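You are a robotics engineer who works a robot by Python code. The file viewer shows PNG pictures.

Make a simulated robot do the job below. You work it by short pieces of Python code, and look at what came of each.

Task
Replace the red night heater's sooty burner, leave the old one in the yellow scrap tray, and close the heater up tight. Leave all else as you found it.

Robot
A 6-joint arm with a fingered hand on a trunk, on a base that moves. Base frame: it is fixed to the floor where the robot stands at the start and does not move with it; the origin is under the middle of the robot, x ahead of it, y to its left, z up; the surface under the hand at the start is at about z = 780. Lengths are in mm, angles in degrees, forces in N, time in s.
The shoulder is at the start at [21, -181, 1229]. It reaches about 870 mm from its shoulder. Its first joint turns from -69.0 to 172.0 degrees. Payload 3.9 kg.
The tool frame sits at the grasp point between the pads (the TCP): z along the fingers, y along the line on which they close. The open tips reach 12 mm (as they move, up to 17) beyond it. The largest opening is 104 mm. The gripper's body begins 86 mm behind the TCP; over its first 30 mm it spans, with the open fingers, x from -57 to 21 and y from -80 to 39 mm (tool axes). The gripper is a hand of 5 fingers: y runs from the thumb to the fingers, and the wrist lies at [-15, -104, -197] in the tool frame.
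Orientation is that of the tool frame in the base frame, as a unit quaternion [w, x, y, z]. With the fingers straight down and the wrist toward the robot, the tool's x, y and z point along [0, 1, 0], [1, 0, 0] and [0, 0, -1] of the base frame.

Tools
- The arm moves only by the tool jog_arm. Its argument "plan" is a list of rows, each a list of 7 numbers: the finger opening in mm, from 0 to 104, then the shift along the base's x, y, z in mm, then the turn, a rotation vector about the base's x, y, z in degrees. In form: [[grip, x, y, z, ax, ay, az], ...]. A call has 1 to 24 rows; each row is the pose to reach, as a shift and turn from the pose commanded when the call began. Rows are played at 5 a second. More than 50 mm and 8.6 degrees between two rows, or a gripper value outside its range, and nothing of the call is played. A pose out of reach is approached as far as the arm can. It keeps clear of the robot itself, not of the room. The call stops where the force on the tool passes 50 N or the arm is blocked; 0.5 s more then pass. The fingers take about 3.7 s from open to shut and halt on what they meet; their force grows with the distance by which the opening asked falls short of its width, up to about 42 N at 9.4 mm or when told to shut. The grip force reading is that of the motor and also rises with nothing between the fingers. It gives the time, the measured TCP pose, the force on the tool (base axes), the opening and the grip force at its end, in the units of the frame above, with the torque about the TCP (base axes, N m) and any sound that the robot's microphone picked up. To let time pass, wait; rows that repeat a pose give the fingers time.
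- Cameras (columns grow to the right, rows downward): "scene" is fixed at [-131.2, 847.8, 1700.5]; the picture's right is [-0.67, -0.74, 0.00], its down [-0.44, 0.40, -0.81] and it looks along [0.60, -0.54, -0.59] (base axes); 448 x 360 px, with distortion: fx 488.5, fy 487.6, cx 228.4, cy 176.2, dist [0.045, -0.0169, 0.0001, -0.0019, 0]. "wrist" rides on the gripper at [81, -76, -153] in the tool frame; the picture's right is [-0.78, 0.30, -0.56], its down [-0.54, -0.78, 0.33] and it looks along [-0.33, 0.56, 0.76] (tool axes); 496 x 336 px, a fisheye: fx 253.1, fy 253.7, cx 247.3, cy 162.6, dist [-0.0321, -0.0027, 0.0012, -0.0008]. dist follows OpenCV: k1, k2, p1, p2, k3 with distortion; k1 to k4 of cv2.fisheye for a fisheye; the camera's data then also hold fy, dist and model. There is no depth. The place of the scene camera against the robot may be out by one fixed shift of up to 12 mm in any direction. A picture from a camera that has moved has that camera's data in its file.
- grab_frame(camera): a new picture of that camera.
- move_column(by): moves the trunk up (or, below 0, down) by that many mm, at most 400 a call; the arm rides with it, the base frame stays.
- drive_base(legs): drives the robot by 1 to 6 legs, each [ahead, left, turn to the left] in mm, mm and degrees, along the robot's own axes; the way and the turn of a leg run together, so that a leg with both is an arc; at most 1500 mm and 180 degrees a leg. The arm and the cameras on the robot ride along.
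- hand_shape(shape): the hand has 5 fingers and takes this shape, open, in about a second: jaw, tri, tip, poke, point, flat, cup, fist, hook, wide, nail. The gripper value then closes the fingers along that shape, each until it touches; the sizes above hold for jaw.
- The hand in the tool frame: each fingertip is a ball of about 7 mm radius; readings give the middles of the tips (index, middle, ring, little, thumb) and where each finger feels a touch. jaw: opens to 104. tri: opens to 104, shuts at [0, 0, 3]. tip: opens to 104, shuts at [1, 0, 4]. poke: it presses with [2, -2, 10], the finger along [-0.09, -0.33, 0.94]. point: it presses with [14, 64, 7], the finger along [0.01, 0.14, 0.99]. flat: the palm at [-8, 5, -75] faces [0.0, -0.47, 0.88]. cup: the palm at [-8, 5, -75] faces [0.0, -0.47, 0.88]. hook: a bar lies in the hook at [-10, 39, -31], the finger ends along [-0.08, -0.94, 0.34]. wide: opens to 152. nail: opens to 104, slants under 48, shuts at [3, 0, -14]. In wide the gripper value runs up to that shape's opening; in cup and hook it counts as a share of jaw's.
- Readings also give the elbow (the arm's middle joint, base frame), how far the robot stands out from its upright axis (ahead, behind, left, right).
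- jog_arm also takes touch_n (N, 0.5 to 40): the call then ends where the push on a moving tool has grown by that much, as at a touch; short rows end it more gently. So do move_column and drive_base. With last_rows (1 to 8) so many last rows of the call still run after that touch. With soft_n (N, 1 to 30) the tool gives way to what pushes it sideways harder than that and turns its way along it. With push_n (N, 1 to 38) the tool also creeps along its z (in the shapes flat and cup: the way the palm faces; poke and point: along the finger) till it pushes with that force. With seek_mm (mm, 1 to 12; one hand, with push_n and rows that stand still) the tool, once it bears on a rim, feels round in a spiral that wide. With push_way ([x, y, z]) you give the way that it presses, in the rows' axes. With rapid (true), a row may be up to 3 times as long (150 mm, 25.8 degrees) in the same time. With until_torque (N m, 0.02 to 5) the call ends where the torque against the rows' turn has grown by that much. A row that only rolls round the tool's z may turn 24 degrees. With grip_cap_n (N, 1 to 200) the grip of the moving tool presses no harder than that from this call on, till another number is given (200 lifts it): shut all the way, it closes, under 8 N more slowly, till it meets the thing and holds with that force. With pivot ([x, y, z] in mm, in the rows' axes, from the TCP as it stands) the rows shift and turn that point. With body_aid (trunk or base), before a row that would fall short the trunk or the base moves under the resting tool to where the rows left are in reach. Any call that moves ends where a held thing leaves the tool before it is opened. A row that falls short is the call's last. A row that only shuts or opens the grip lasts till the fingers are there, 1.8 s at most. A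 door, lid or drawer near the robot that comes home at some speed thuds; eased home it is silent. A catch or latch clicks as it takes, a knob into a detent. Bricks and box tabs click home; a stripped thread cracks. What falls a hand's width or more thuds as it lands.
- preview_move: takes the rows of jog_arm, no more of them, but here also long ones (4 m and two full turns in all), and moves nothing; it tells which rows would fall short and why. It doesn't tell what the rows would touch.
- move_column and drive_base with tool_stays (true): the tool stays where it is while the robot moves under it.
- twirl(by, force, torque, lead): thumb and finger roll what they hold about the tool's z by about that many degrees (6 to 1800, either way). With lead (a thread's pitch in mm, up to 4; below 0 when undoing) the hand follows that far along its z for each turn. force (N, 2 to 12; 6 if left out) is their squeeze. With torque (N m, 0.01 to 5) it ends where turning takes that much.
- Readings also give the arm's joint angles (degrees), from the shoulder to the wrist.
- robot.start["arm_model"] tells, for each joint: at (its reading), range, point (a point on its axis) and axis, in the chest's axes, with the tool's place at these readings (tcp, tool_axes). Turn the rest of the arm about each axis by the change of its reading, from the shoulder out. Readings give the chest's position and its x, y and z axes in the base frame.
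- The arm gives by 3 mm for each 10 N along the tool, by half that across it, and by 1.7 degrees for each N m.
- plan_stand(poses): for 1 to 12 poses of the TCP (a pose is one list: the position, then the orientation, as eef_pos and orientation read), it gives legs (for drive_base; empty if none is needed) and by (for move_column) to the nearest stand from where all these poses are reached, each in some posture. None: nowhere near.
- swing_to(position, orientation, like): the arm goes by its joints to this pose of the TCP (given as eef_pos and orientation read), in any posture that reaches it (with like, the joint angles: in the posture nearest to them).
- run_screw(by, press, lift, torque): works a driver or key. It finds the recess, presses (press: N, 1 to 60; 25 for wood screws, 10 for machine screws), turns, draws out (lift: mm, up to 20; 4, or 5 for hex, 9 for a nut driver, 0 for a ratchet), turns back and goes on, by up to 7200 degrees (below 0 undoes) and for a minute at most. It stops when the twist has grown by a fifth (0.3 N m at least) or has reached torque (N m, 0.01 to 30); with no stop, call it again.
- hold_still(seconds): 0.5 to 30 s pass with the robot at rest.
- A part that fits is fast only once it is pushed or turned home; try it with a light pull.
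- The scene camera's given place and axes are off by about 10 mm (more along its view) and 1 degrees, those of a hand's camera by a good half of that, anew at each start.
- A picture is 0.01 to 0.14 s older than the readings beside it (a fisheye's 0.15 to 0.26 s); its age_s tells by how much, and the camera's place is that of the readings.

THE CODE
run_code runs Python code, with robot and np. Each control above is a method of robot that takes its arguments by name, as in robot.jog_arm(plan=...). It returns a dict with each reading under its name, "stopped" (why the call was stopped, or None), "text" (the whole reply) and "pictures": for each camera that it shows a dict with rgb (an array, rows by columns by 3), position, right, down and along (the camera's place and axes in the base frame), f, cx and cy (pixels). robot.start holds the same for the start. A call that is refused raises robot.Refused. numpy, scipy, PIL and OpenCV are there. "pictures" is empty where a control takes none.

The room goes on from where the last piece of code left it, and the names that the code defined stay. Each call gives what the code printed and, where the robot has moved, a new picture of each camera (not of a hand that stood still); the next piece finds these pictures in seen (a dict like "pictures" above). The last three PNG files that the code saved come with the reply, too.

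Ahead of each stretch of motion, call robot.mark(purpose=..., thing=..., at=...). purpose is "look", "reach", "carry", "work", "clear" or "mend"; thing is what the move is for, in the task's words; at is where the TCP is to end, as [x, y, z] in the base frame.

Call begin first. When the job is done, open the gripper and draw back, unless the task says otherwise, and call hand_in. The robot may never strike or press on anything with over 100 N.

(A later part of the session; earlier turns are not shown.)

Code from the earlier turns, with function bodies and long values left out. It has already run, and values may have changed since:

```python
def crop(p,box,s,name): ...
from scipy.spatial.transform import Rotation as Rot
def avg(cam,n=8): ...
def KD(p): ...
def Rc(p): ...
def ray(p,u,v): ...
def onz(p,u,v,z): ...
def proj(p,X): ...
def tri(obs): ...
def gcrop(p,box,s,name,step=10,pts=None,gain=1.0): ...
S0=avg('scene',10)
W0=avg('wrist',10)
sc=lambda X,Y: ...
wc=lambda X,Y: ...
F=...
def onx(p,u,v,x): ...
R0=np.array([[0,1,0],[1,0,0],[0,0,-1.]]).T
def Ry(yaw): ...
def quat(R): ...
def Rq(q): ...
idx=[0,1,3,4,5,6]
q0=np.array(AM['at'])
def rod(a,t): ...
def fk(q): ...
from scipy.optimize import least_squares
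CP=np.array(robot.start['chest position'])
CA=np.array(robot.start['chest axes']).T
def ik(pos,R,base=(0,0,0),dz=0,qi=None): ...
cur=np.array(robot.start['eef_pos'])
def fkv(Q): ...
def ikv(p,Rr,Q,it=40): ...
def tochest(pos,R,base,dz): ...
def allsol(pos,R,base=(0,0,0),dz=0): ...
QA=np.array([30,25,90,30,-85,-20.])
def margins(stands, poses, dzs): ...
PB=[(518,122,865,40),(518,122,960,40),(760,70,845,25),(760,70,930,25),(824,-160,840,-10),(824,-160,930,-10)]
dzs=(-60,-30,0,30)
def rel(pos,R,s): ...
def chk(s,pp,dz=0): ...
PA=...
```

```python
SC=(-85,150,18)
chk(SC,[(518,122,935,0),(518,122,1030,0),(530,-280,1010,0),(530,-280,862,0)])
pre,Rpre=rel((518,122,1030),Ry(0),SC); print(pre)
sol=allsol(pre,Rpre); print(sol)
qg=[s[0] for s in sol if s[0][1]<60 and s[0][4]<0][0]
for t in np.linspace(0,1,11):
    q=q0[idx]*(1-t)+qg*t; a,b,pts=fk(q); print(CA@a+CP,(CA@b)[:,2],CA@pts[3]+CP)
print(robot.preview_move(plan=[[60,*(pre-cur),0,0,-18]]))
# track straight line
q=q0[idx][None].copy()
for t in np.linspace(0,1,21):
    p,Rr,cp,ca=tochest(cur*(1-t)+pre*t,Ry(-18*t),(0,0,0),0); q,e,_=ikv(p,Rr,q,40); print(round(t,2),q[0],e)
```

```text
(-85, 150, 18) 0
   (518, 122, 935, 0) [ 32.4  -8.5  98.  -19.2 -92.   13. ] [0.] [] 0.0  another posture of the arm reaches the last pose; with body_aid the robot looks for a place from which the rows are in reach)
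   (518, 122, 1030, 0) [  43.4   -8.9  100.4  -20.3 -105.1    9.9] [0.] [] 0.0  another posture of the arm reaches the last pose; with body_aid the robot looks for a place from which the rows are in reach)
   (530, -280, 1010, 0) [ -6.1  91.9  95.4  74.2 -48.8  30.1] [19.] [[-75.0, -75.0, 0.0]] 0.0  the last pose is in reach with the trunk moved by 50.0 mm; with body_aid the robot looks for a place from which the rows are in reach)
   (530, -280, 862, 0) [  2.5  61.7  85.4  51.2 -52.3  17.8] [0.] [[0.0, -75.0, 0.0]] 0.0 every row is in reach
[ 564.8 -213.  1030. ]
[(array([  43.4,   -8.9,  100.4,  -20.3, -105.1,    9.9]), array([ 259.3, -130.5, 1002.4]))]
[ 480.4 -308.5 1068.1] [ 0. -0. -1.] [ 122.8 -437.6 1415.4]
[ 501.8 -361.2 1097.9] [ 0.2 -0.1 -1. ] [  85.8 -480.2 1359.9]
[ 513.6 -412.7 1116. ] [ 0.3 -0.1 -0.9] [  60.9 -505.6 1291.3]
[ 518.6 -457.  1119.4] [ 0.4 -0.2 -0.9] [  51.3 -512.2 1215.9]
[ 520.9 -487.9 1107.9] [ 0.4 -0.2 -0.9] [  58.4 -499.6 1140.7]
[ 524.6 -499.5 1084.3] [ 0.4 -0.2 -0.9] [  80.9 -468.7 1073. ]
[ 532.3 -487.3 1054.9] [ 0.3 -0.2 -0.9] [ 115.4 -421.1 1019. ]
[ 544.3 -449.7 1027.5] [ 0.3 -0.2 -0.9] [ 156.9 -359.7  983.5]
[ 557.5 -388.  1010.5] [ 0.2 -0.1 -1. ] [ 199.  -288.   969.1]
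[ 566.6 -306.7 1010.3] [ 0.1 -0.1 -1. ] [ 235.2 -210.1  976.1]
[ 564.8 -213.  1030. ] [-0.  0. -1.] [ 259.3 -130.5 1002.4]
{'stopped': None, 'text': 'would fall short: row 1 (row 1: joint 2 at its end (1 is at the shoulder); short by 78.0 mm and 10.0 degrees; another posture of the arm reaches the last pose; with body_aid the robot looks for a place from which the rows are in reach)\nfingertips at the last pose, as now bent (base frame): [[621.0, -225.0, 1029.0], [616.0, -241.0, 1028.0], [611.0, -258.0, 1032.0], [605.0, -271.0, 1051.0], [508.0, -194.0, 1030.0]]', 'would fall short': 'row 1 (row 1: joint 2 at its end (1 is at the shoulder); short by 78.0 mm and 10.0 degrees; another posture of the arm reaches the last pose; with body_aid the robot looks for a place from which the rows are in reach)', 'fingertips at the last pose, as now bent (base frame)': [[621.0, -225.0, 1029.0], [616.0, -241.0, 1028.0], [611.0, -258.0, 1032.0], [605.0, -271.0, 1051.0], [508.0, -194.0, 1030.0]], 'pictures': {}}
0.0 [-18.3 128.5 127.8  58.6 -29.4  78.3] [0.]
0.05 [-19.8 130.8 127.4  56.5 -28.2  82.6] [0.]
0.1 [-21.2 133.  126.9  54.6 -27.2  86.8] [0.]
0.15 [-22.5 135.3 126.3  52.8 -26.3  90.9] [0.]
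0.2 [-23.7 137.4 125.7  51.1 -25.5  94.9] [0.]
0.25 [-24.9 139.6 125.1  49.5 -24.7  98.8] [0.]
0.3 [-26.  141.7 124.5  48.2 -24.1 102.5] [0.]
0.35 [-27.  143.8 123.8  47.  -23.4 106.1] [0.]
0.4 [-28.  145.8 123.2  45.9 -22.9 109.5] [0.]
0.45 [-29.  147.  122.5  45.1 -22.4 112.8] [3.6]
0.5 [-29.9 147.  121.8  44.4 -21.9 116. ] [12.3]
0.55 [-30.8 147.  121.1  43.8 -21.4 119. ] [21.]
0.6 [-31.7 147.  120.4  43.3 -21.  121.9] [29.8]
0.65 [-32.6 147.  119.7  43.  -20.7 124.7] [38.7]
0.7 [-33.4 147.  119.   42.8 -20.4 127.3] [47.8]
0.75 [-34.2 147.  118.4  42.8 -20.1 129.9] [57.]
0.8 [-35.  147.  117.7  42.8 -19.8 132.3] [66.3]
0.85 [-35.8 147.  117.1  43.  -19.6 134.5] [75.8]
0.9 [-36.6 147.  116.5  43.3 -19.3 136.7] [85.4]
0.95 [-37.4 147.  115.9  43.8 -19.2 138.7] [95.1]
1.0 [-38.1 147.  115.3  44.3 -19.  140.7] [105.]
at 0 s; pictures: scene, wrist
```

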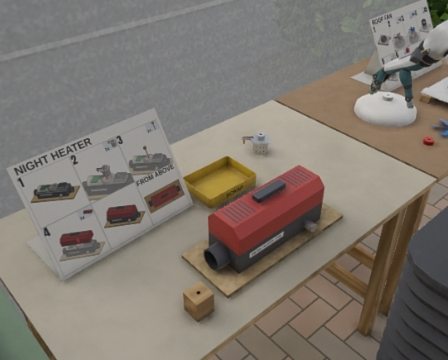

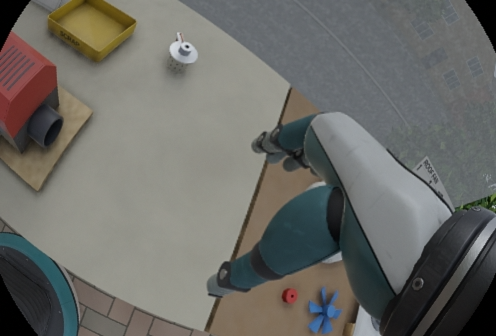

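```python
dzs=(0,40,80)
for dx,w in ((530,0),(590,0),(560,-15),(620,-15)):
    pp=[(518,122,935,0),(518,122,1025,0),(dx*.5+259,-50,1025,w/2),(dx,-200,1000,w),(dx,-275,960,w),(dx,-275,862,w)]
    st=[(bx,by,h) for bx in range(-160,41,20) for by in range(-50,351,25) for h in (0,5,10,15,20,25,30)]
    m,Q=margins(st,pp,dzs); s=m.min(2); print(dx,w)
    for b in range(3):
      for a in np.argsort(-s[:,b])[:3]:
        print('  ',st[a],dzs[b],m[a,b],Q[a,b,:,1],Q[a,b,:,2])
```

```text
530 0
   (-160, 200, 15) 0 [22.4 19.1 20.3 33.4 38.2 26.2] [-0.6 -0.6 25.4 43.1 46.8 42.5] [80.3 83.1 86.1 71.6 54.4 41.2]
   (-160, 175, 15) 0 [19.2 19.  19.3 31.7 39.2 35. ] [-3.8 -4.  21.6 40.8 45.8 41.5] [78.2 81.  86.5 75.  60.9 50. ]
   (-140, 225, 10) 0 [18.6 18.4 19.6 32.4 34.8 19.1] [-4.4 -4.5 21.5 38.6 42.1 38.5] [82.4 85.1 86.2 69.5 49.8 34.1]
   (-160, 150, 20) 40 [22.3 22.2 22.8 36.6 31.9 39.4] [-0.7 -0.8 26.6 48.4 53.1 45.6] [78.5 83.5 91.3 81.9 69.  55.8]
   (-160, 175, 20) 40 [25.5 21.9 24.1 33.8 30.7 34.3] [ 2.5  2.7 30.9 51.2 54.3 46.8] [80.9 85.8 91.3 79.2 64.  49.3]
   (-140, 200, 15) 40 [21.6 21.2 23.1 38.  35.9 30.4] [-1.4 -1.4 26.7 45.9 49.1 42.9] [83.2 88.  91.6 77.7 61.  45.4]
   (-160, 125, 25) 80 [25.4 25.6 27.5 28.9 25.  36.6] [ 2.4  2.6 31.5 56.1 60.  48.4] [77.4 84.7 94.4 86.6 74.2 58.4]
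   (-140, 175, 20) 80 [24.6 24.7 28.1 31.5 29.2 35.4] [ 1.6  1.8 31.8 53.5 55.8 46.2] [82.6 89.6 95.4 83.4 68.  50.4]
   (-140, 200, 20) 80 [28.1 23.9 30.2 28.9 28.4 26.5] [ 5.1  5.7 36.5 56.1 56.6 47. ] [84.6 91.7 95.1 80.3 62.4 41.5]
590 0
   (-160, 75, 25) 0 [19.2 19.1 18.7 32.5 37.  38.7] [-3.8 -3.9 22.1 41.1 48.  43.2] [77.9 80.7 86.2 72.7 63.9 53.7]
   (-160, 100, 25) 0 [22.3 17.6 19.1 34.1 35.2 33.7] [-0.7 -0.7 26.2 44.  49.8 44.8] [81.2 83.9 87.2 70.9 60.  48.7]
   (-160, 50, 30) 0 [22.6 17.5 17.  32.8 27.7 34.9] [-0.4 -0.4 27.2 48.9 57.3 50.1] [79.9 82.6 90.4 79.8 72.8 63.4]
   (-160, 100, 25) 40 [22.3 22.3 24.2 39.2 36.8 24.1] [-0.7 -0.7 26.  43.1 48.2 42.1] [78.4 83.3 86.5 69.4 56.8 39.1]
   (-160, 50, 30) 40 [22.6 22.1 22.1 37.2 30.3 38.4] [-0.4 -0.4 26.9 47.8 54.7 46.6] [77.  82.  89.7 78.3 70.  56.8]
   (-160, 75, 30) 40 [25.6 20.6 22.9 33.8 28.1 36.6] [ 2.6  2.8 31.5 51.2 56.9 48.4] [80.6 85.5 91.  77.  66.9 52.8]
   (-160, 75, 30) 80 [25.5 25.7 28.4 35.9 31.3 27.3] [ 2.5  2.7 30.6 49.1 53.7 44.7] [76.7 83.9 89.3 74.3 62.5 42.3]
   (-140, 75, 30) 80 [24.3 23.5 26.4 31.9 26.8 37.6] [ 1.3  1.4 31.8 53.1 58.2 47.4] [81.9 88.9 95.1 81.6 71.  54.2]
   (-160, 50, 30) 80 [22.6 22.6 27.6 39.1 33.4 32.6] [-0.4 -0.4 26.2 45.9 51.6 43.1] [73.1 80.4 88.  75.7 65.8 47.6]
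560 -15
   (-160, 175, 15) 0 [19.2 19.  21.1 33.9 34.5 20. ] [-3.8 -4.  18.7 33.5 38.8 35.5] [78.2 81.  81.  64.2 49.5 35. ]
   (-160, 150, 20) 0 [22.2 18.2 18.5 31.2 38.8 36.4] [-0.8 -0.8 23.5 40.2 46.2 41.6] [81.3 84.1 86.5 73.  61.9 51.4]
   (-160, 125, 20) 0 [19.1 18.9 18.  29.4 40.2 41.1] [-3.9 -4.1 19.6 37.2 44.3 39.9] [78.7 81.5 86.  75.  65.9 56.1]
   (-160, 150, 20) 40 [22.3 22.2 23.5 36.2 40.3 28. ] [-0.7 -0.8 23.3 39.4 44.7 39.2] [78.5 83.5 85.8 71.6 58.9 43. ]
   (-160, 125, 25) 40 [25.5 21.  21.6 35.5 32.  39.7] [ 2.5  2.6 28.6 47.1 53.  45.3] [81.3 86.2 90.8 79.4 69.  55.6]
   (-160, 100, 25) 40 [22.3 22.3 20.8 33.2 34.2 41.6] [-0.7 -0.7 24.2 43.7 50.8 43.4] [78.4 83.3 89.9 80.8 72.2 59.5]
   (-160, 125, 25) 80 [25.4 25.6 27.1 39.8 34.9 31.2] [ 2.4  2.6 27.8 45.2 50.1 41.9] [77.4 84.7 89.1 76.7 64.7 46.2]
   (-160, 75, 30) 80 [25.5 25.7 24.6 35.1 28.2 39.3] [ 2.5  2.7 28.7 49.9 56.8 45.7] [76.7 83.9 92.4 84.7 76.  60.2]
   (-160, 100, 30) 80 [28.6 24.5 25.8 31.  25.6 37.4] [ 5.6  6.2 33.5 54.  59.4 47.6] [79.9 87.1 93.6 83.6 73.4 56.8]
620 -15
   (-160, 75, 25) 0 [19.2 19.1 20.3 35.3 34.9 20.7] [-3.8 -3.9 19.6 34.  40.4 36.8] [77.9 80.7 80.1 59.1 49.9 35.7]
   (-160, 25, 30) 0 [19.7 19.3 18.2 31.  40.1 37.2] [-3.3 -3.4 20.4 37.  44.9 40.5] [76.  78.9 82.6 67.5 62.6 52.2]
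   (-160, 50, 30) 0 [22.6 17.5 18.  32.2 37.6 34.3] [-0.4 -0.4 24.3 40.1 47.4 42.6] [79.9 82.6 84.3 66.9 60.3 49.3]
   (-160, 50, 30) 40 [22.6 22.1 22.8 37.1 39.2 25.4] [-0.4 -0.4 24.1 39.4 45.8 40. ] [77.  82.  83.7 65.4 57.1 40.4]
   (-140, 100, 25) 40 [21.  19.9 22.2 37.8 39.  20.4] [-2.  -2.1 23.8 38.2 43.9 38.5] [83.6 88.4 86.9 65.3 54.  35.4]
   (-140, 50, 30) 40 [21.2 19.8 19.9 34.2 35.9 37.9] [-1.8 -2.  24.6 41.8 49.1 42.4] [82.2 87.  89.7 73.7 66.6 52.9]
   (-140, 75, 30) 80 [24.3 23.5 25.8 41.3 36.2 23. ] [ 1.3  1.4 28.3 43.5 48.8 41. ] [81.9 88.9 89.5 70.1 59.5 38. ]
   (-120, 75, 30) 80 [22.8 21.4 23.5 38.6 32.6 35.9] [-0.2 -0.2 29.1 46.4 52.4 43.3] [86.6 93.5 95.2 77.7 68.3 50.9]
   (-140, 50, 30) 80 [21.3 21.1 25.2 39.6 38.4 27.9] [-1.7 -1.9 23.9 40.3 46.6 39.3] [78.4 85.4 88.1 71.  62.3 42.9]
at 0 s; pictures: none, as the robot has not moved
```

```python
pp=[(518,122,935,0),(518,122,1025,0),(550,-50,1025,-8),(575,-200,1000,-20),(575,-275,950,-22),(575,-275,862,-22),(518,122,890,30),(518,122,980,30),(457,406,870,42),(457,406,960,42)]
for s in ((-145,130,33),(-145,150,31),(-150,120,35)): chk(s,pp)
```

```text
(-145, 130, 33) 0
   (518, 122, 935, 0) [ 31.1  14.9  96.7  -4.3 -93.4  28.1] [0.] [] 0.0 every row is in reach
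   (518, 122, 1025, 0) [  41.3   15.7   99.5   -3.7 -105.8   24.6] [0.] [] 0.0 every row is in reach
   (550, -50, 1025, -8) [ 26.5  51.8 101.8  28.5 -95.3  42.6] [0.] [] 0.0 every row is in reach
   (575, -200, 1000, -20) [ -1.9  83.8  89.5  52.1 -65.3  60.9] [2.] [] 0.0  another posture of the arm reaches the last pose; with body_aid the robot looks for a place from which the rows are in reach)
   (575, -275, 950, -22) [-18.1  89.6  79.4  60.5 -47.3  61.1] [15.] [[-75.0, -150.0, 0.0]] 0.0  another posture of the arm reaches the last pose; with body_aid the robot looks for a place from which the rows are in reach)
   (575, -275, 862, -22) [  1.8  65.1  70.   40.  -53.2  47.6] [0.] [[0.0, -75.0, 0.0]] 0.0  another posture of the arm reaches the last pose; with body_aid the robot looks for a place from which the rows are in reach)
   (518, 122, 890, 30) [ 25.1  24.3  96.5  21.9 -81.7   5.3] [0.] [] 0.0  another posture of the arm reaches the last pose; with body_aid the robot looks for a place from which the rows are in reach)
   (518, 122, 980, 30) [ 33.2  26.9 102.   25.  -94.8   7.7] [0.] [] 0.0 every row is in reach
   (457, 406, 870, 42) [ 42.6 -14.   67.2  -9.1 -71.   -3.4] [0.] [] -100.0  another posture of the arm reaches the last pose; with body_aid the robot looks for a place from which the rows are in reach)
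   (457, 406, 960, 42) [ 48.7 -15.1  73.9  -9.5 -83.7  -3.6] [0.] [] -100.0  another posture of the arm reaches the last pose; with body_aid the robot looks for a place from which the rows are in reach)
(-145, 150, 31) 0
   (518, 122, 935, 0) [ 31.2  15.   96.7  -3.1 -92.9  26.5] [0.] [] 0.0 every row is in reach
   (518, 122, 1025, 0) [  41.4   15.8   99.5   -2.4 -105.4   23.3] [0.] [] 0.0 every row is in reach
   (550, -50, 1025, -8) [ 28.4  50.3  99.9  28.  -94.7  39.2] [0.] [] 0.0 every row is in reach
   (575, -200, 1000, -20) [ 12.3  71.9  85.9  43.9 -73.4  49.1] [0.] [[0.0, -75.0, 0.0]] 0.0  another posture of the arm reaches the last pose; with body_aid the robot looks for a place from which the rows are in reach)
   (575, -275, 950, -22) [-24.8  94.6  77.   65.2 -39.8  61.5] [0.] [[-75.0, -150.0, 0.0]] 0.0  another posture of the arm reaches the last pose; with body_aid the robot looks for a place from which the rows are in reach)
   (575, -275, 862, -22) [ 10.2  61.   64.9  38.  -54.7  39.2] [0.] [[0.0, -150.0, 0.0]] 0.0  another posture of the arm reaches the last pose; with body_aid the robot looks for a place from which the rows are in reach)
   (518, 122, 890, 30) [ 25.5  24.3  96.   23.2 -81.6   3.4] [0.] [] 0.0  another posture of the arm reaches the last pose; with body_aid the robot looks for a place from which the rows are in reach)
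   (518, 122, 980, 30) [ 33.6  26.9 101.5  26.2 -94.6   5.9] [0.] [] 0.0 every row is in reach
   (457, 406, 870, 42) [ 41.4 -14.6  69.4  -8.4 -72.2  -5.6] [0.] [] -100.0  another posture of the arm reaches the last pose; with body_aid the robot looks for a place from which the rows are in reach)
   (457, 406, 960, 42) [ 47.7 -15.7  76.   -9.  -84.9  -5.6] [0.] [] -100.0  another posture of the arm reaches the last pose; with body_aid the robot looks for a place from which the rows are in reach)
(-150, 120, 35) 0
   (518, 122, 935, 0) [ 30.8  16.8  96.5  -3.4 -93.4  30. ] [0.] [] 0.0 every row is in reach
   (518, 122, 1025, 0) [  41.    17.7   99.3   -2.8 -105.8   26.4] [0.] [] 0.0 every row is in reach
   (550, -50, 1025, -8) [ 23.9  55.5 102.3  30.9 -93.9  46. ] [0.] [] 0.0 every row is in reach
   (575, -200, 1000, -20) [ -7.1  88.5  90.9  56.3 -62.7  65.4] [25.] [[0.0, -75.0, 0.0]] 100.0  the last pose is in reach with the trunk moved by 50.0 mm; with body_aid the robot looks for a place from which the rows are in reach)
   (575, -275, 950, -22) [-19.6  90.8  81.   61.9 -47.8  63.3] [46.] [[-75.0, -150.0, 0.0]] 0.0  the last pose is in reach with the trunk moved by 50.0 mm; with body_aid the robot looks for a place from which the rows are in reach)
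   (575, -275, 862, -22) [ -4.5  68.9  71.4  42.5 -50.5  52.9] [0.] [[0.0, -75.0, 0.0]] 0.0  another posture of the arm reaches the last pose; with body_aid the robot looks for a place from which the rows are in reach)
   (518, 122, 890, 30) [ 24.4  26.2  96.3  22.5 -81.    7.3] [0.] [] 0.0  another posture of the arm reaches the last pose; with body_aid the robot looks for a place from which the rows are in reach)
   (518, 122, 980, 30) [ 32.5  29.  101.9  25.9 -93.9   9.6] [0.] [] 0.0 every row is in reach
   (457, 406, 870, 42) [ 43.5 -12.2  66.   -8.4 -70.5  -1.9] [0.] [] -100.0  another posture of the arm reaches the last pose; with body_aid the robot looks for a place from which the rows are in reach)
   (457, 406, 960, 42) [ 49.4 -13.1  72.8  -8.7 -83.2  -2.2] [0.] [] -100.0  another posture of the arm reaches the last pose; with body_aid the robot looks for a place from which the rows are in reach)
at 0 s; pictures: scene, wrist
```

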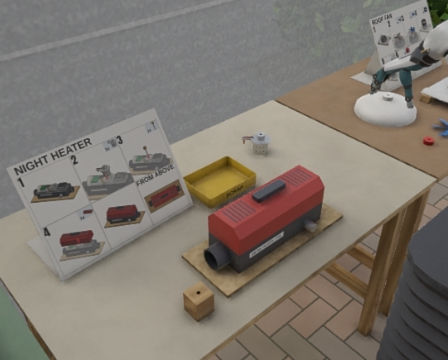

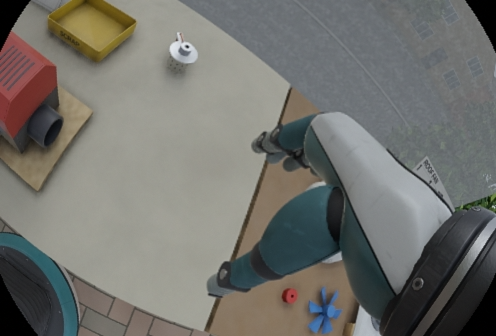

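```python
SC=(-145,125,25)
pre,Rpre=rel((518,122,1035),Ry(0),SC)
p,Rr,cp,ca=tochest(pre,Rpre,(0,0,0),0); qg=ikv(p,Rr,QA[None],60)[0][0]; print(pre,qg)
robot.mark(purpose='reach',thing="night heater's cover",at=[518,122,940])
try:
    last=robot.swing_to(position=list(pre),orientation=quat(Rpre),like=[qg[0],qg[1],0,*qg[2:]]); print(last['text'])
except robot.Refused as e: print('refused',e)
```

```text
[ 599.6 -282.9 1035. ] [  48.4    1.8   90.7  -13.3 -102.    17.2]
time: 6.3
eef_pos: [599.9, -282.5, 1034.9]
orientation: [0.002, 0.844, 0.536, 0.003]
force: [-0.1, -0.2, 0.4]
wrist_torque: [-0.01, 0.02, -0.01]
gripper_width: 103.7
grasp_force: 0.1
shape: jaw
fingertips: [[6.5, 58.3, 2.8], [-10.8, 59.4, 4.2], [-28.0, 58.6, 0.6], [-43.5, 57.1, -19.0], [-0.3, -58.8, 2.3]]
joint angles: [48.3, 1.4, 0.0, 91.3, -13.9, -102.1, 17.2]
elbow: [280.6, -193.3, 1023.1]
trunk travel left (down, up): [-334.0, 123.0]
robot x, y, heading: [-1.4, 2.7, 0.0]
stands out: [667.0, 284.0, 284.0, 356.0]
chest position: [-17.4, -3.2, 1229.9]
chest axes: [[0.9991, 0.0001, -0.0431], [0.0, 1.0, 0.0021], [0.0431, -0.0021, 0.9991]]
at 6 s; pictures: scene, wrist
```

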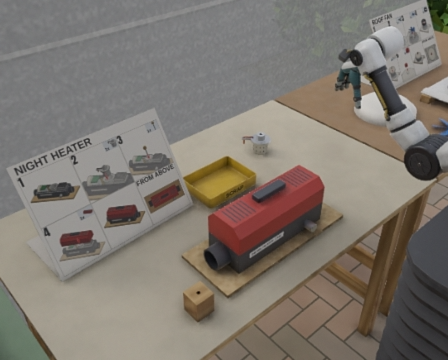

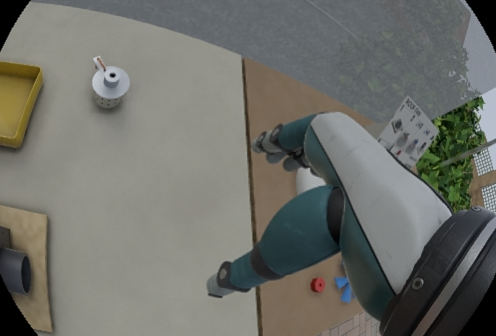

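```python
V={}
def snap(name,n=6):
    w=avg('wrist',n); s=avg('scene',n)
    w['tcp']=np.array(last['eef_pos']); w['R']=Rq(last['orientation']); w['read']={k:v for k,v in last.items() if k not in('pictures','text')}
    V[name]=(w,s); return w,s
W0['tcp']=np.array(robot.start['eef_pos']);W0['R']=Rq(robot.start['orientation']);V['0']=(W0,S0)
snap('1')
def drive_to(s,**kw):
    global last
    x,y,h=last['robot x, y, heading']; th=np.radians(s[2]-h)
    d=Rot.from_euler('z',-h,degrees=True).as_matrix()[:2,:2]@np.array([s[0]-x,s[1]-y])
    if abs(th)>1e-4: d=np.linalg.solve(np.array([[np.sin(th),np.cos(th)-1],[1-np.cos(th),np.sin(th)]])/th,d)
    last=robot.drive_base(legs=[[float(d[0]),float(d[1]),float(s[2]-h)]],**kw); print(last['text'])
drive_to(SC)
w,s=snap('2')
gcrop(w,(0,0,496,336),2.6,'a.png',step=20)
```

```text
time: 8.7
eef_pos: [521.9, 116.3, 1035.5]
orientation: [-0.002, 0.709, 0.705, -0.003]
force: [-0.4, -0.4, 0.7]
wrist_torque: [0.01, 0.01, -0.01]
gripper_width: 103.7
grasp_force: 0.0
shape: jaw
fingertips: [[6.5, 58.3, 2.8], [-10.8, 59.4, 4.2], [-28.0, 58.6, 0.6], [-43.5, 57.1, -19.0], [-0.3, -58.8, 2.3]]
joint angles: [48.7, 1.4, 0.0, 90.7, -13.9, -102.5, 17.1]
elbow: [193.0, 64.7, 1023.1]
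trunk travel left (down, up): [-334.0, 123.0]
robot x, y, heading: [-145.7, 123.9, 24.7]
stands out: [668.0, 316.0, 291.0, 356.0]
chest position: [-156.0, 112.7, 1228.9]
chest axes: [[0.9069, 0.4191, -0.0432], [-0.4194, 0.9078, 0.0021], [0.0401, 0.0162, 0.9991]]
at 9 s; pictures: scene, wrist, a.png
```

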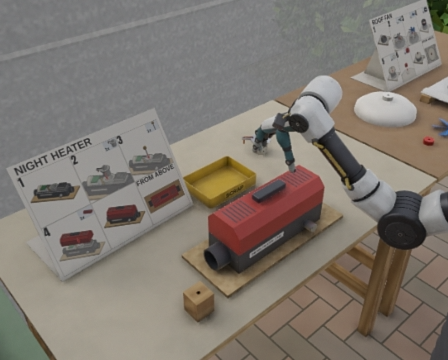

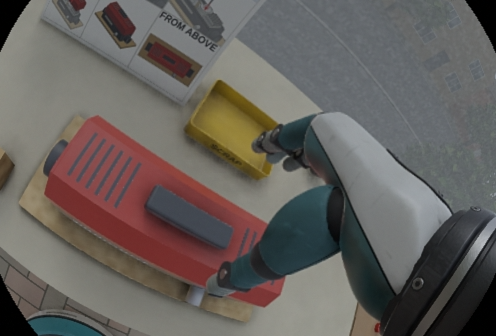

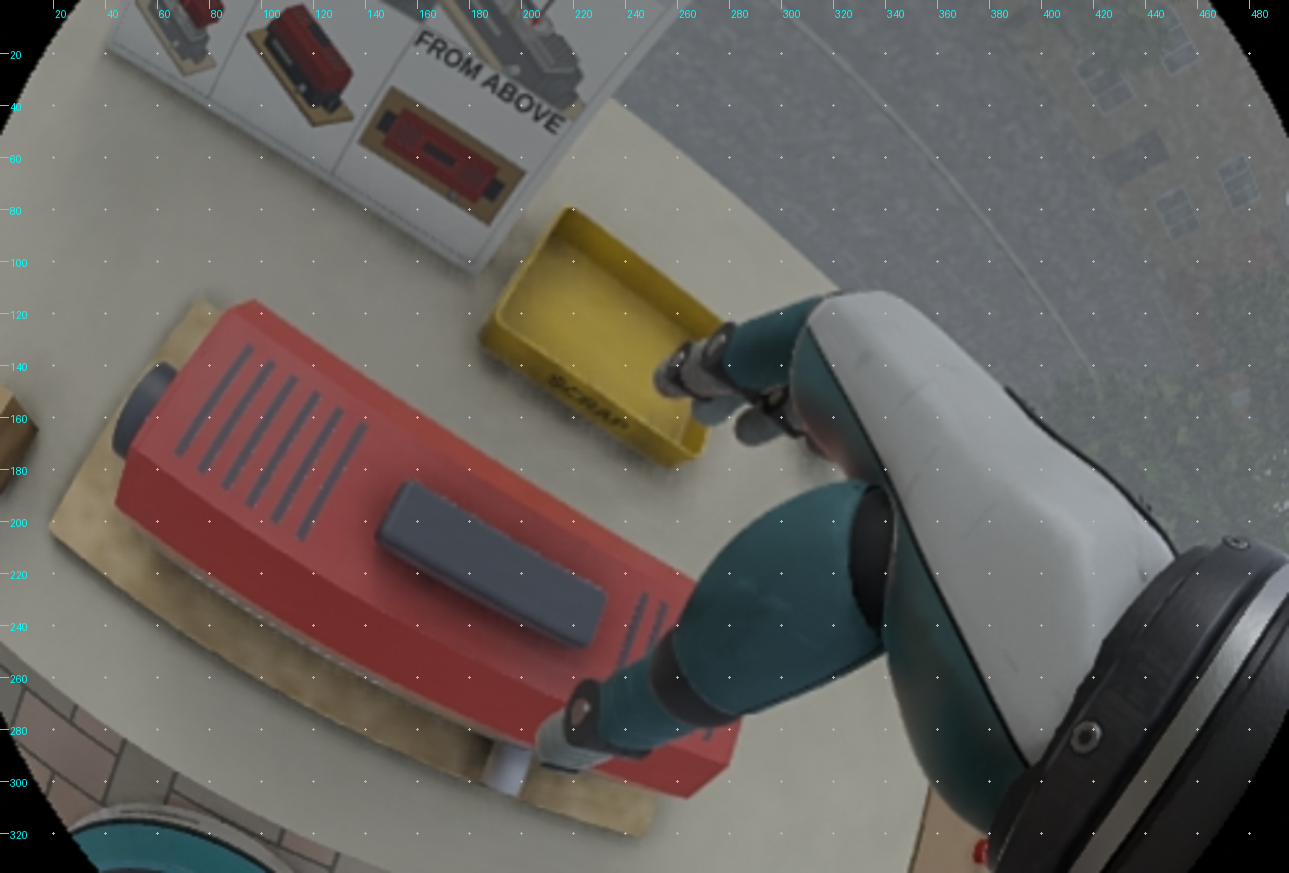

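```python
w=V['2'][0]
gcrop(w,(10,105,170,225),8,'a.png')
tips=np.array(last['fingertips'])@w['R'].T+w['tcp']
print(proj(w,tips))
gcrop(w,(135,125,305,330),6,'b.png',pts=proj(w,tips))
gcrop(V['1'][0],(0,40,150,336),4,'c.png')
```

```text
[[260.2 147.8]
 [274.3 158.2]
 [290.5 167.8]
 [317.3 171.3]
 [220.8 284.9]]
at 9 s; pictures: a.png, b.png, c.png
```

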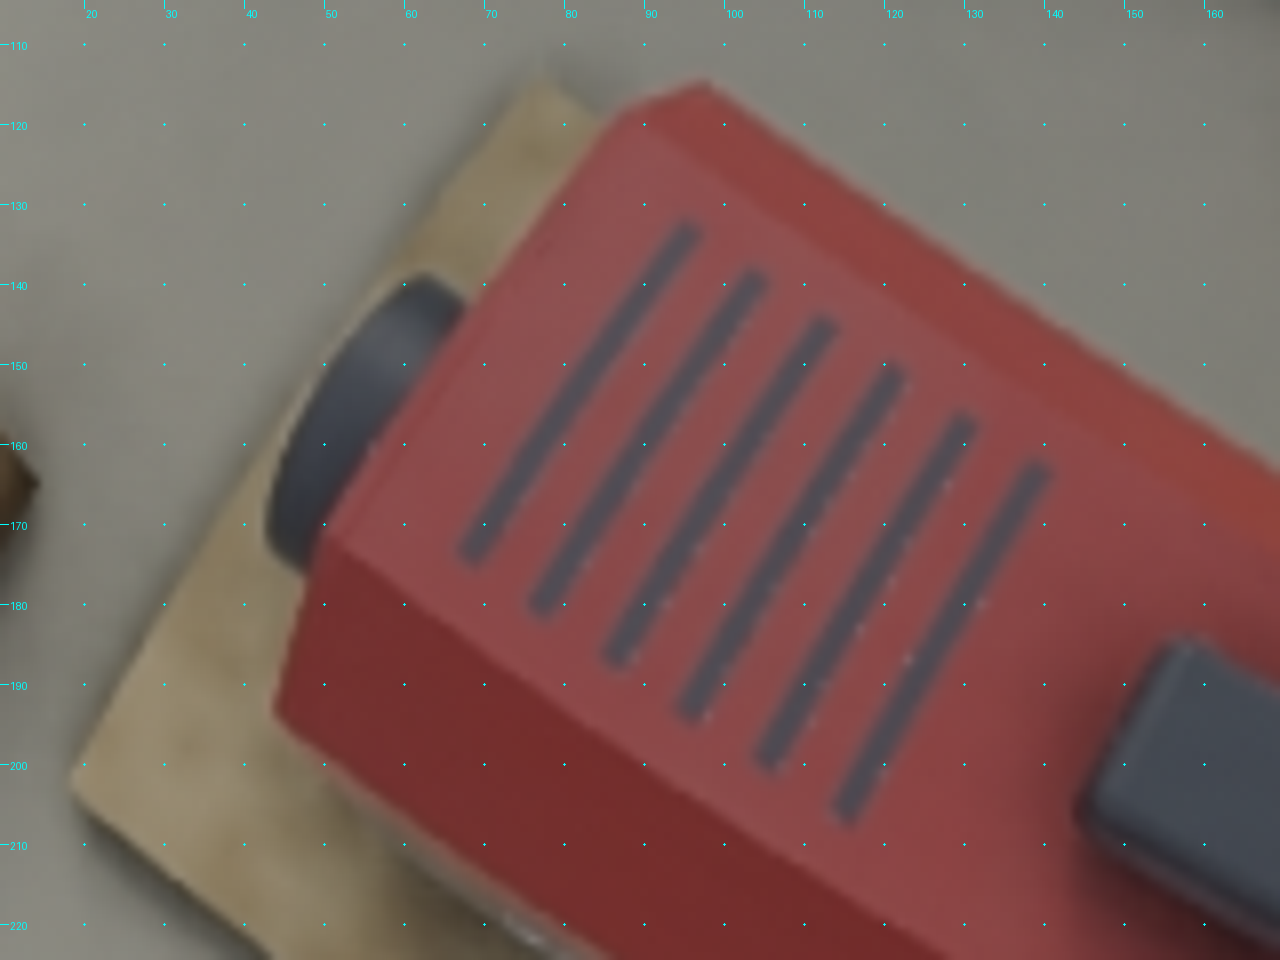

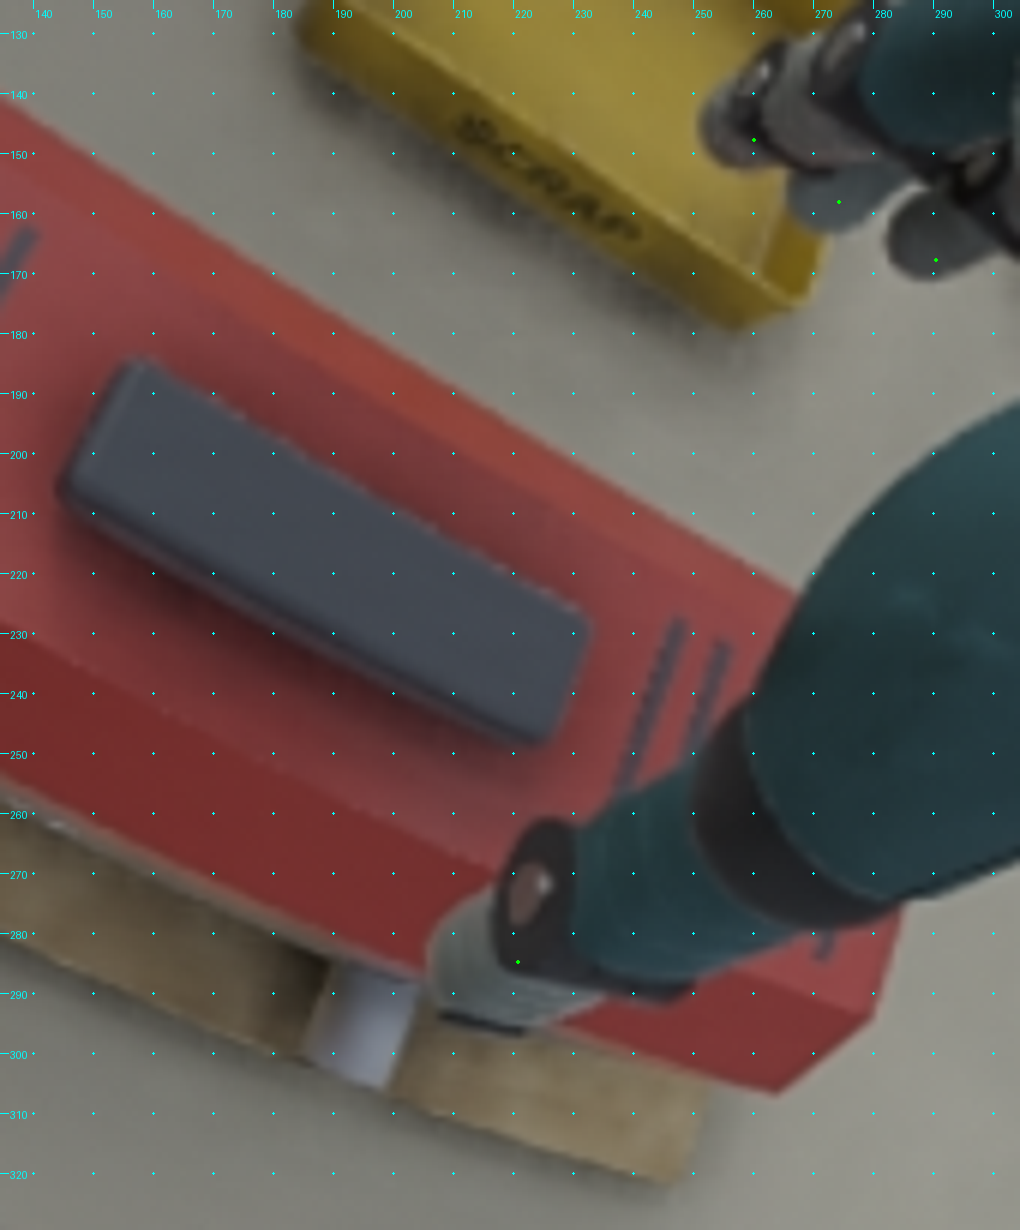

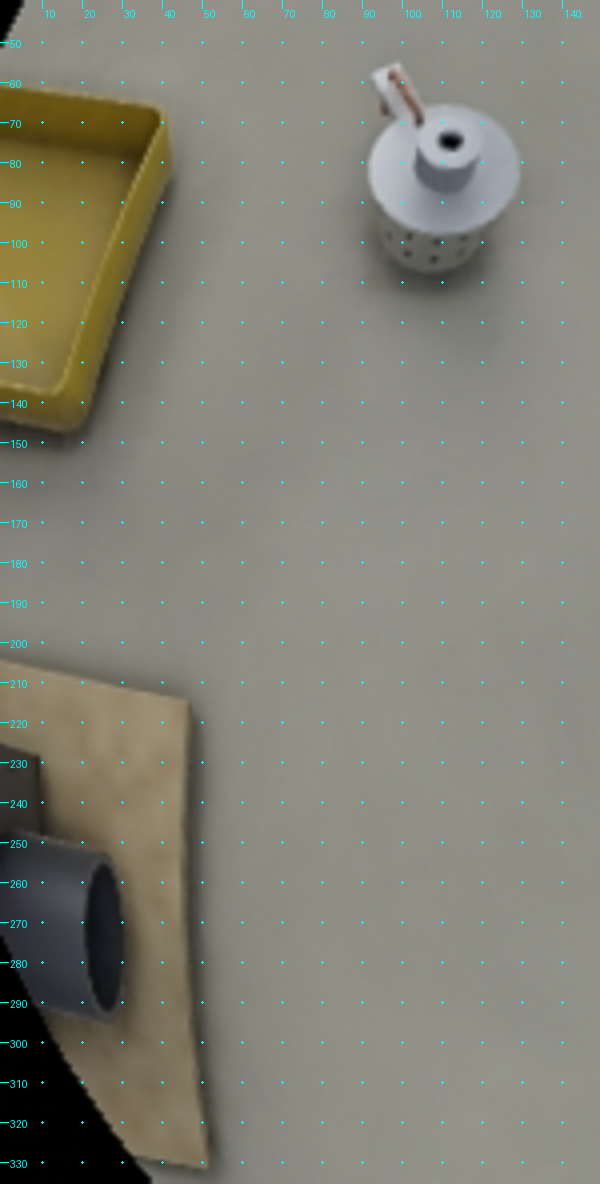

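```python
def cv(x0,y0,s): return lambda X,Y:(x0+X/s-.5,y0+Y/s-.5)
a2=cv(10,105,8);b2=cv(135,125,6);c1=cv(0,40,4);f2=cv(0,0,2.6)
OB={}
def add(k,view,uv,sig=0.6): OB.setdefault(k,{})[view]=(np.array(uv,float),sig)
for k,(a,b) in F.items():
    sg=1.2 if 'tray' in k else .6
    add(k,'S',sc(*a),sg); add(k,'0',wc(*b),sg)
add('burner','S',(260.3,133.8),.4);add('burner','0',(186.7,46.1),.4);add('burner','1',c1(451,141),.4)
add('board_nr','1',c1(209,1168));add('board_nr','2',b2(677,1186))
add('board_fr','0',wc(560,672));add('board_fr','1',c1(190,702))
add('board_nl','S',sc(370,988));add('board_nl','2',a2(67,783))
add('board_fl','S',sc(46,705));add('board_fl','2',a2(537,75))
add('top_nr','2',b2(873,1016));add('sh_nr','2',b2(779,1096))
add('top_nl','2',a2(328,532));add('top_nl','S',sc(410,515))
add('top_fl','2',a2(622,110));add('top_fl','S',sc(268,408))
add('sh_fl','2',a2(705,77));add('sh_fl','S',sc(231,432))
add('sh_nl','2',a2(271,714));add('sh_nl','S',sc(452,597))
add('tray_nr','1',c1(63,392),1.2);add('tray_fr','1',c1(163,108),1.2);add('tray_nl','2',f2(496,320),1.2);add('tray_nr','2',b2(800,303),1.5)
add('sl1f','2',a2(692,222));add('sl1f','S',sc(326,393));add('sl1n','2',a2(466,563));add('sl1n','S',sc(435,475))
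add('sl6f','2',a2(1043,462));add('sl6f','S',sc(455,319));add('sl6n','2',a2(843,822));add('sl6n','S',sc(566,399))
for k,a,b in (('h_fl',(540,280),(140,354)),('h_fr',(725,168),(594,618)),('h_nr',(775,200),(548,735)),('h_nl',(587,312),(70,478))):
    add(k,'S',sc(*a),1);add(k,'2',b2(*b),1.5)
TIP=[([6.5,58.3,2.8],(258.3,145.3),1.2),([-10.8,59.4,4.2],(273,155.8),1.2),([-28,58.6,.6],(289.2,164),1.2),([-.3,-58.8,2.3],(217,284),2.5)]
CAL=np.zeros(12)
def corr(p,c=None):
    c=CAL if c is None else c
    q=dict(p);R=Rc(p); k=c[:6] if p['model']=='fisheye' else c[6:12]
    q['position']=np.array(p['position'])+R@k[:3]; R=R@Rot.from_rotvec(np.radians(k[3:])).as_matrix()
    q['right'],q['down'],q['along']=R.T; return q
def view(v): return S0 if v=='S' else V[v][0]
SAMEZ=[['board_nr','board_fr','board_nl','board_fl'],['top_nr','top_fr','top_nl','top_fl','sl1f','sl1n','sl6f','sl6n'],['h_fl','h_fr','h_nr','h_nl']]
def BA(show=True):
    global CAL,X3
    ks=list(OB); x0=np.concatenate([CAL]+[tri([(corr(view(v)),*o[0]) for v,o in OB[k].items()])[0] for k in ks])
    vs=sorted({v for k in ks for v in OB[k]})
    by={v:[(i,*OB[k][v]) for i,k in enumerate(ks) if v in OB[k]] for v in vs}
    def f(x,det=False):
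        c=x[:12];X=x[12:].reshape(-1,3); r=[c/np.array([3.5,3.5,4,.4,.4,.4,8,8,12,.7,.7,.7])]
        for v in vs:
            e=proj(corr(view(v),c),X[[o[0] for o in by[v]]])-np.array([o[1] for o in by[v]])
            if det: print(v,'rms %.2f'%np.sqrt((e**2).mean()),[(ks[o[0]],ee.round(1)) for o,ee in zip(by[v],e) if np.abs(ee).max()>2*o[2]])
            r.append((e/np.array([o[2] for o in by[v]])[:,None]).ravel())
        e=proj(corr(W0,c),np.array([t[0] for t in TIP])@W0['R'].T+W0['tcp'])-np.array([t[1] for t in TIP])
        if det: print('tips',e)
        r.append((e/np.array([t[2] for t in TIP])[:,None]).ravel())
        for g in SAMEZ:
            z=X[[ks.index(k) for k in g],2]; r.append((z-z.mean())/.4)
        return np.concatenate(r)
    s=least_squares(f,x0,loss='soft_l1',f_scale=2); CAL=s.x[:12]; X3=dict(zip(ks,s.x[12:].reshape(-1,3)))
    sd=np.sqrt(np.diag(np.linalg.inv(s.jac.T@s.jac)))
    print('CAL',CAL.round(2).tolist(),'sd',sd[:12].round(2).tolist()); f(s.x,True)
    if show:
        for i,k in enumerate(ks): print(k,X3[k],sd[12+3*i:15+3*i])
BA()
print('handle',np.mean([X3[k] for k in SAMEZ[2]],0),'top',np.mean([X3[k] for k in SAMEZ[1][:4]],0),'board',np.mean([X3[k] for k in SAMEZ[0]],0))
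```

```text
CAL [-0.7, -0.77, 4.58, -0.47, 0.13, 0.35, 0.15, 5.45, -4.96, 0.08, -0.41, 0.38] sd [1.04, 0.9, 2.14, 0.18, 0.22, 0.12, 5.04, 5.37, 5.09, 0.24, 0.24, 0.2]
0 rms 0.26 []
1 rms 0.22 []
2 rms 0.19 []
S rms 0.23 []
tips [[-0.1 -0.4]
 [-0.4 -0.4]
 [-0.2  1.1]
 [ 1.1  0.2]]
board_nr [434.9 -92.1 786.1] [1.2 1.7 1.8]
top_fr [559.6 -28.  927.4] [1.5 1.9 1.8]
top_nr [488.3 -26.5 927.4] [1.3 1.6 1.7]
sh_nr [466.1 -27.7 902.5] [1.3 1.6 1.9]
cb_nr [467.4 -25.9 851.6] [1.5 1.9 2.4]
bb_nr [467.4 -26.8 791. ] [1.6 2.  2.6]
tray_nr [715.4 -19.6 817. ] [2.2 2.3 3.4]
tray_fr [849.5 -18.8 820. ] [3.9 2.8 4.6]
tray_nl [716.  163.5 817.6] [3.2 2.4 4.2]
burner [ 840.3 -163.8  846.2] [2.4 1.6 3.1]
board_fr [615.  -93.4 786.2] [1.3 1.8 1.9]
board_nl [440.8 346.2 786.2] [1.5 1.7 1.8]
board_fl [620.5 345.  786.2] [1.7 1.9 1.9]
top_nl [491.8 279.  927.3] [1.4 1.3 1.8]
top_fl [563.5 279.  927.3] [1.4 1.4 1.8]
sh_fl [586.7 279.  902.4] [1.7 1.5 2.7]
sh_nl [470.1 279.8 903.6] [1.4 1.4 2.5]
sl1f [555.8 260.1 927.4] [1.4 1.3 1.8]
sl1n [499.5 260.1 927.3] [1.3 1.3 1.8]
sl6f [555.1 199.9 927.4] [1.4 1.2 1.8]
sl6n [498.6 200.  927.3] [1.3 1.2 1.8]
h_fl [539.6 173.  941.9] [2.2 1.8 3.2]
h_fr [539.   76.7 941.9] [2.3 2.5 3.2]
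h_nr [514.2  77.6 941.9] [2.1 2.5 3.2]
h_nl [514.7 174.  941.9] [2.  1.8 3.2]
handle [526.9 125.3 941.9] top [525.8 125.9 927.3] board [527.8 126.5 786.2]
at 9 s; pictures: none, as the robot has not moved
```

```python
from scipy.spatial.transform import Slerp
def pose(): return np.array(last['eef_pos'],float),Rq(last['orientation'])
def ypr(R): 
    r=Rot.from_matrix(R@R0.T); yaw=np.degrees(np.arctan2(R[1,1],R[0,1])); return round(float(yaw),2),np.degrees(R[:2,2]).round(2).tolist()
def brief(r=None):
    r=r or last
    skip=('elbow','trunk','stands','chest','robot x','orientation','shape')
    print('; '.join(l for l in r['text'].split('\n') if not l.startswith(skip)),'| yaw,tilt',ypr(Rq(r['orientation'])),'| stopped:',r['stopped'])
G=104.
def rows_for(wps,step=35,rstep=6,p0=None,Rs=None,g0=None,ease=True,minrows=1):
    # wps: list of (pos,R,grip); rounded polyline with eased speed
    p,R=pose(); p=p if p0 is None else np.array(p0,float); R=R if Rs is None else Rs
    P_=[p]+[np.array(w[0],float) for w in wps]; RR=Rot.from_matrix([R]+[w[1] for w in wps]); GG=[G if g0 is None else g0]+[w[2] for w in wps]
    L=[max(np.linalg.norm(P_[i+1]-P_[i])/step,np.degrees((RR[i+1]*RR[i].inv()).magnitude())/rstep,1e-3) for i in range(len(wps))]
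    s=np.r_[0,np.cumsum(L)]; n=int(min(24,max(minrows,np.ceil(s[-1]*(1.3 if ease else 1)))))
    u=np.arange(1,n+1)/n
    if ease: u=.45*u+.55*(1-np.cos(np.pi*u))/2
    t=np.minimum(u*s[-1],s[-1]); P_=np.array(P_)
    X=np.stack([np.interp(t,s,P_[:,k]) for k in range(3)],1); Rt=Slerp(s,RR)(t); g=np.interp(t,s,GG)
    rv=np.degrees((Rt*RR[0].inv()).as_rotvec())
    return np.c_[g,X-p,rv].tolist()
def go(wps,step=35,rstep=6,hold=0,minrows=1,ease=True,g0=None,**kw):
    global last,G
    rows=rows_for(wps,step,rstep,minrows=minrows,ease=ease,g0=g0); rows=(rows+[rows[-1]]*hold)[:24]
    t=robot.preview_move(plan=rows)['text']
    if 'short' in t: print('NOT MOVED:',t); raise RuntimeError('short')
    last=robot.jog_arm(plan=rows,**kw); G=wps[-1][2]; brief()
def jog(rows,**kw):
    global last,G
    last=robot.jog_arm(plan=[[float(x) for x in r] for r in rows],**kw); G=float(rows[-1][0]); brief()
HY=-0.7
robot.mark(purpose='reach',thing="night heater's cover",at=[527,130,940])
go([((527,130,950),Ry(HY),48)],step=12,g0=60,hold=1)
w,s=snap('3')
gcrop(w,(100,100,360,330),4.5,'a.png')
```

```text
time: 11.1; eef_pos: [526.6, 130.0, 949.3]; force: [-0.2, -0.1, 0.7]; wrist_torque: [0.0, 0.01, 0.02]; gripper_width: 48.6; grasp_force: 0.2; fingertips: [[6.1, 30.9, 4.2], [-10.5, 31.8, 3.8], [-26.9, 32.4, 0.0], [-41.8, 34.2, -12.6], [0.1, -32.2, 3.2]]; joint angles: [40.7, -0.3, 0.0, 86.2, -15.4, -90.2, 20.7]; joints allow a turn about the tool's z of: [90.0, -110.0] | yaw,tilt (-0.57, [0.0, 0.0]) | stopped: None
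at 11 s; pictures: scene, wrist, a.png
```

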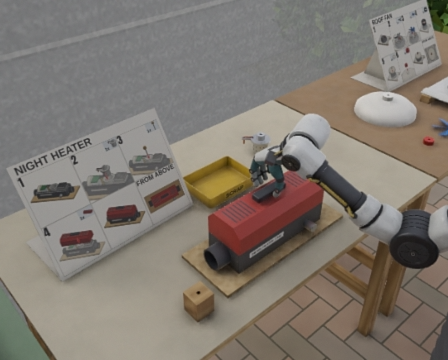

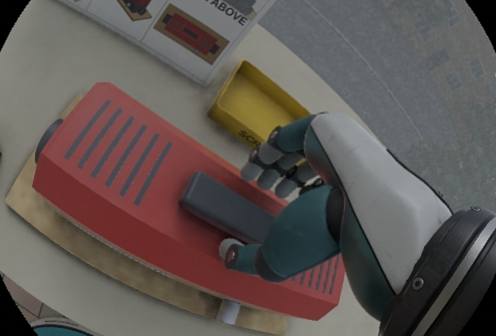

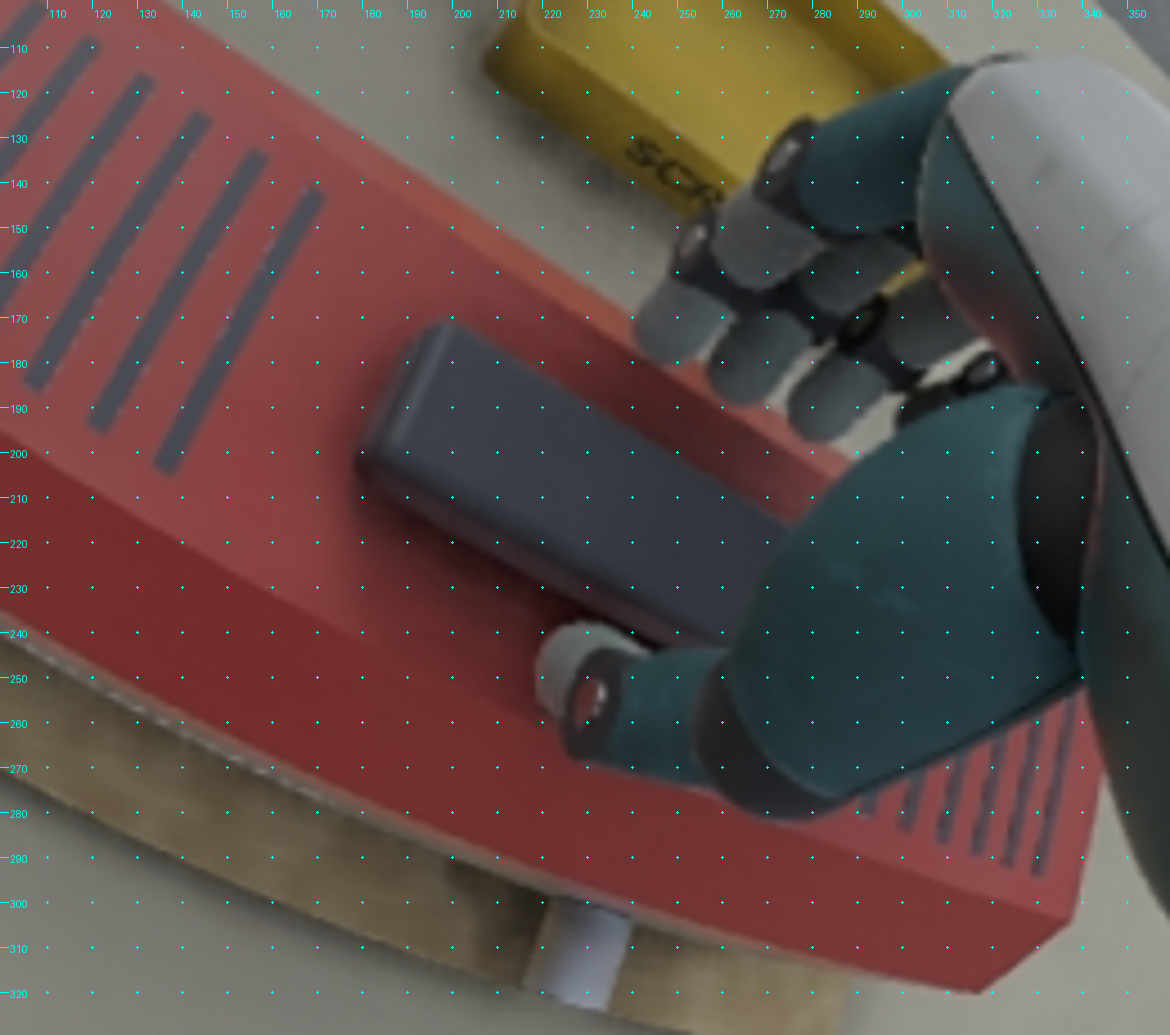

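```python
a3=cv(100,100,4.5)
add('sl6f','3',a3(319,189));add('sl6n','3',a3(161,474));add('top_nr','3',a3(1072,920));add('sh_nr','3',a3(980,996))
add('h_fl','3',a3(445,316),2);add('h_nl','3',a3(372,445),2)
TIP+= [([6.1,30.9,4.2],a3(670,326),1),([-10.5,31.8,3.8],a3(744,369),1),([-26.9,32.4,0],a3(823,406),1),([.1,-32.2,3.2],a3(587,673),1)]
w=corr(V['3'][0]); pts=proj(w,list(X3.values()))
gcrop(w,(0,70,170,230),7,'a.png',pts=pts)
BA()
print('handle',np.mean([X3[k] for k in SAMEZ[2]],0),'top',np.mean([X3[k] for k in SAMEZ[1][:4]],0),'board',np.mean([X3[k] for k in SAMEZ[0]],0))
```

```text
CAL [-0.1, -1.18, 4.8, -0.52, -0.07, 0.34, 0.81, 3.74, -6.39, -0.01, -0.46, 0.35] sd [0.72, 0.62, 1.56, 0.15, 0.17, 0.1, 4.87, 5.14, 4.78, 0.23, 0.23, 0.2]
0 rms 0.28 []
1 rms 0.26 []
2 rms 0.30 []
3 rms 0.39 []
S rms 0.24 []
tips [[ 0.1 -0.2]
 [-0.2 -0.1]
 [ 0.1  1.3]
 [ 1.   0.5]
 [ 0.  -0. ]
 [-0.  -0.2]
 [ 0.1 -0.5]
 [-0.6  0.1]]
board_nr [434.5 -91.3 786.2] [1.  1.4 1.6]
top_fr [559.3 -27.3 927.5] [1.2 1.6 1.4]
top_nr [488.  -26.  927.6] [0.9 1.3 1.4]
sh_nr [465.6 -27.1 903.1] [0.9 1.4 1.5]
cb_nr [466.9 -25.2 851.8] [1.3 1.7 2.2]
bb_nr [466.8 -25.9 791.2] [1.4 1.8 2.4]
tray_nr [715.3 -18.6 816.7] [2.1 2.  3.2]
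tray_fr [849.5 -17.7 819.6] [3.8 2.6 4.3]
tray_nl [715.3 164.4 817.7] [3.1 2.2 4. ]
burner [ 840.5 -163.   845.4] [2.2 1.3 2.7]
board_fr [614.6 -92.5 786.2] [1.1 1.5 1.6]
board_nl [440.2 347.  786.2] [1.3 1.5 1.6]
board_fl [620.  345.9 786.2] [1.5 1.6 1.6]
top_nl [491.7 279.3 927.4] [1.  1.1 1.4]
top_fl [563.4 279.4 927.5] [1.1 1.1 1.4]
sh_fl [586.6 279.6 902.3] [1.5 1.2 2.5]
sh_nl [469.9 280.2 903.6] [1.1 1.2 2.3]
sl1f [555.7 260.5 927.5] [1.1 1.1 1.4]
sl1n [499.4 260.5 927.5] [1.  1.  1.4]
sl6f [554.9 200.4 927.5] [0.9 0.8 1.4]
sl6n [498.  200.8 927.5] [0.9 0.8 1.4]
h_fl [539.6 173.5 941.6] [1.8 1.4 3. ]
h_fr [539.1  77.  941.7] [2.1 2.4 3. ]
h_nr [514.3  77.8 941.7] [1.9 2.3 3. ]
h_nl [514.5 174.9 941.6] [1.6 1.4 3. ]
handle [526.9 125.8 941.7] top [525.6 126.4 927.5] board [527.3 127.3 786.2]
at 11 s; pictures: a.png
```

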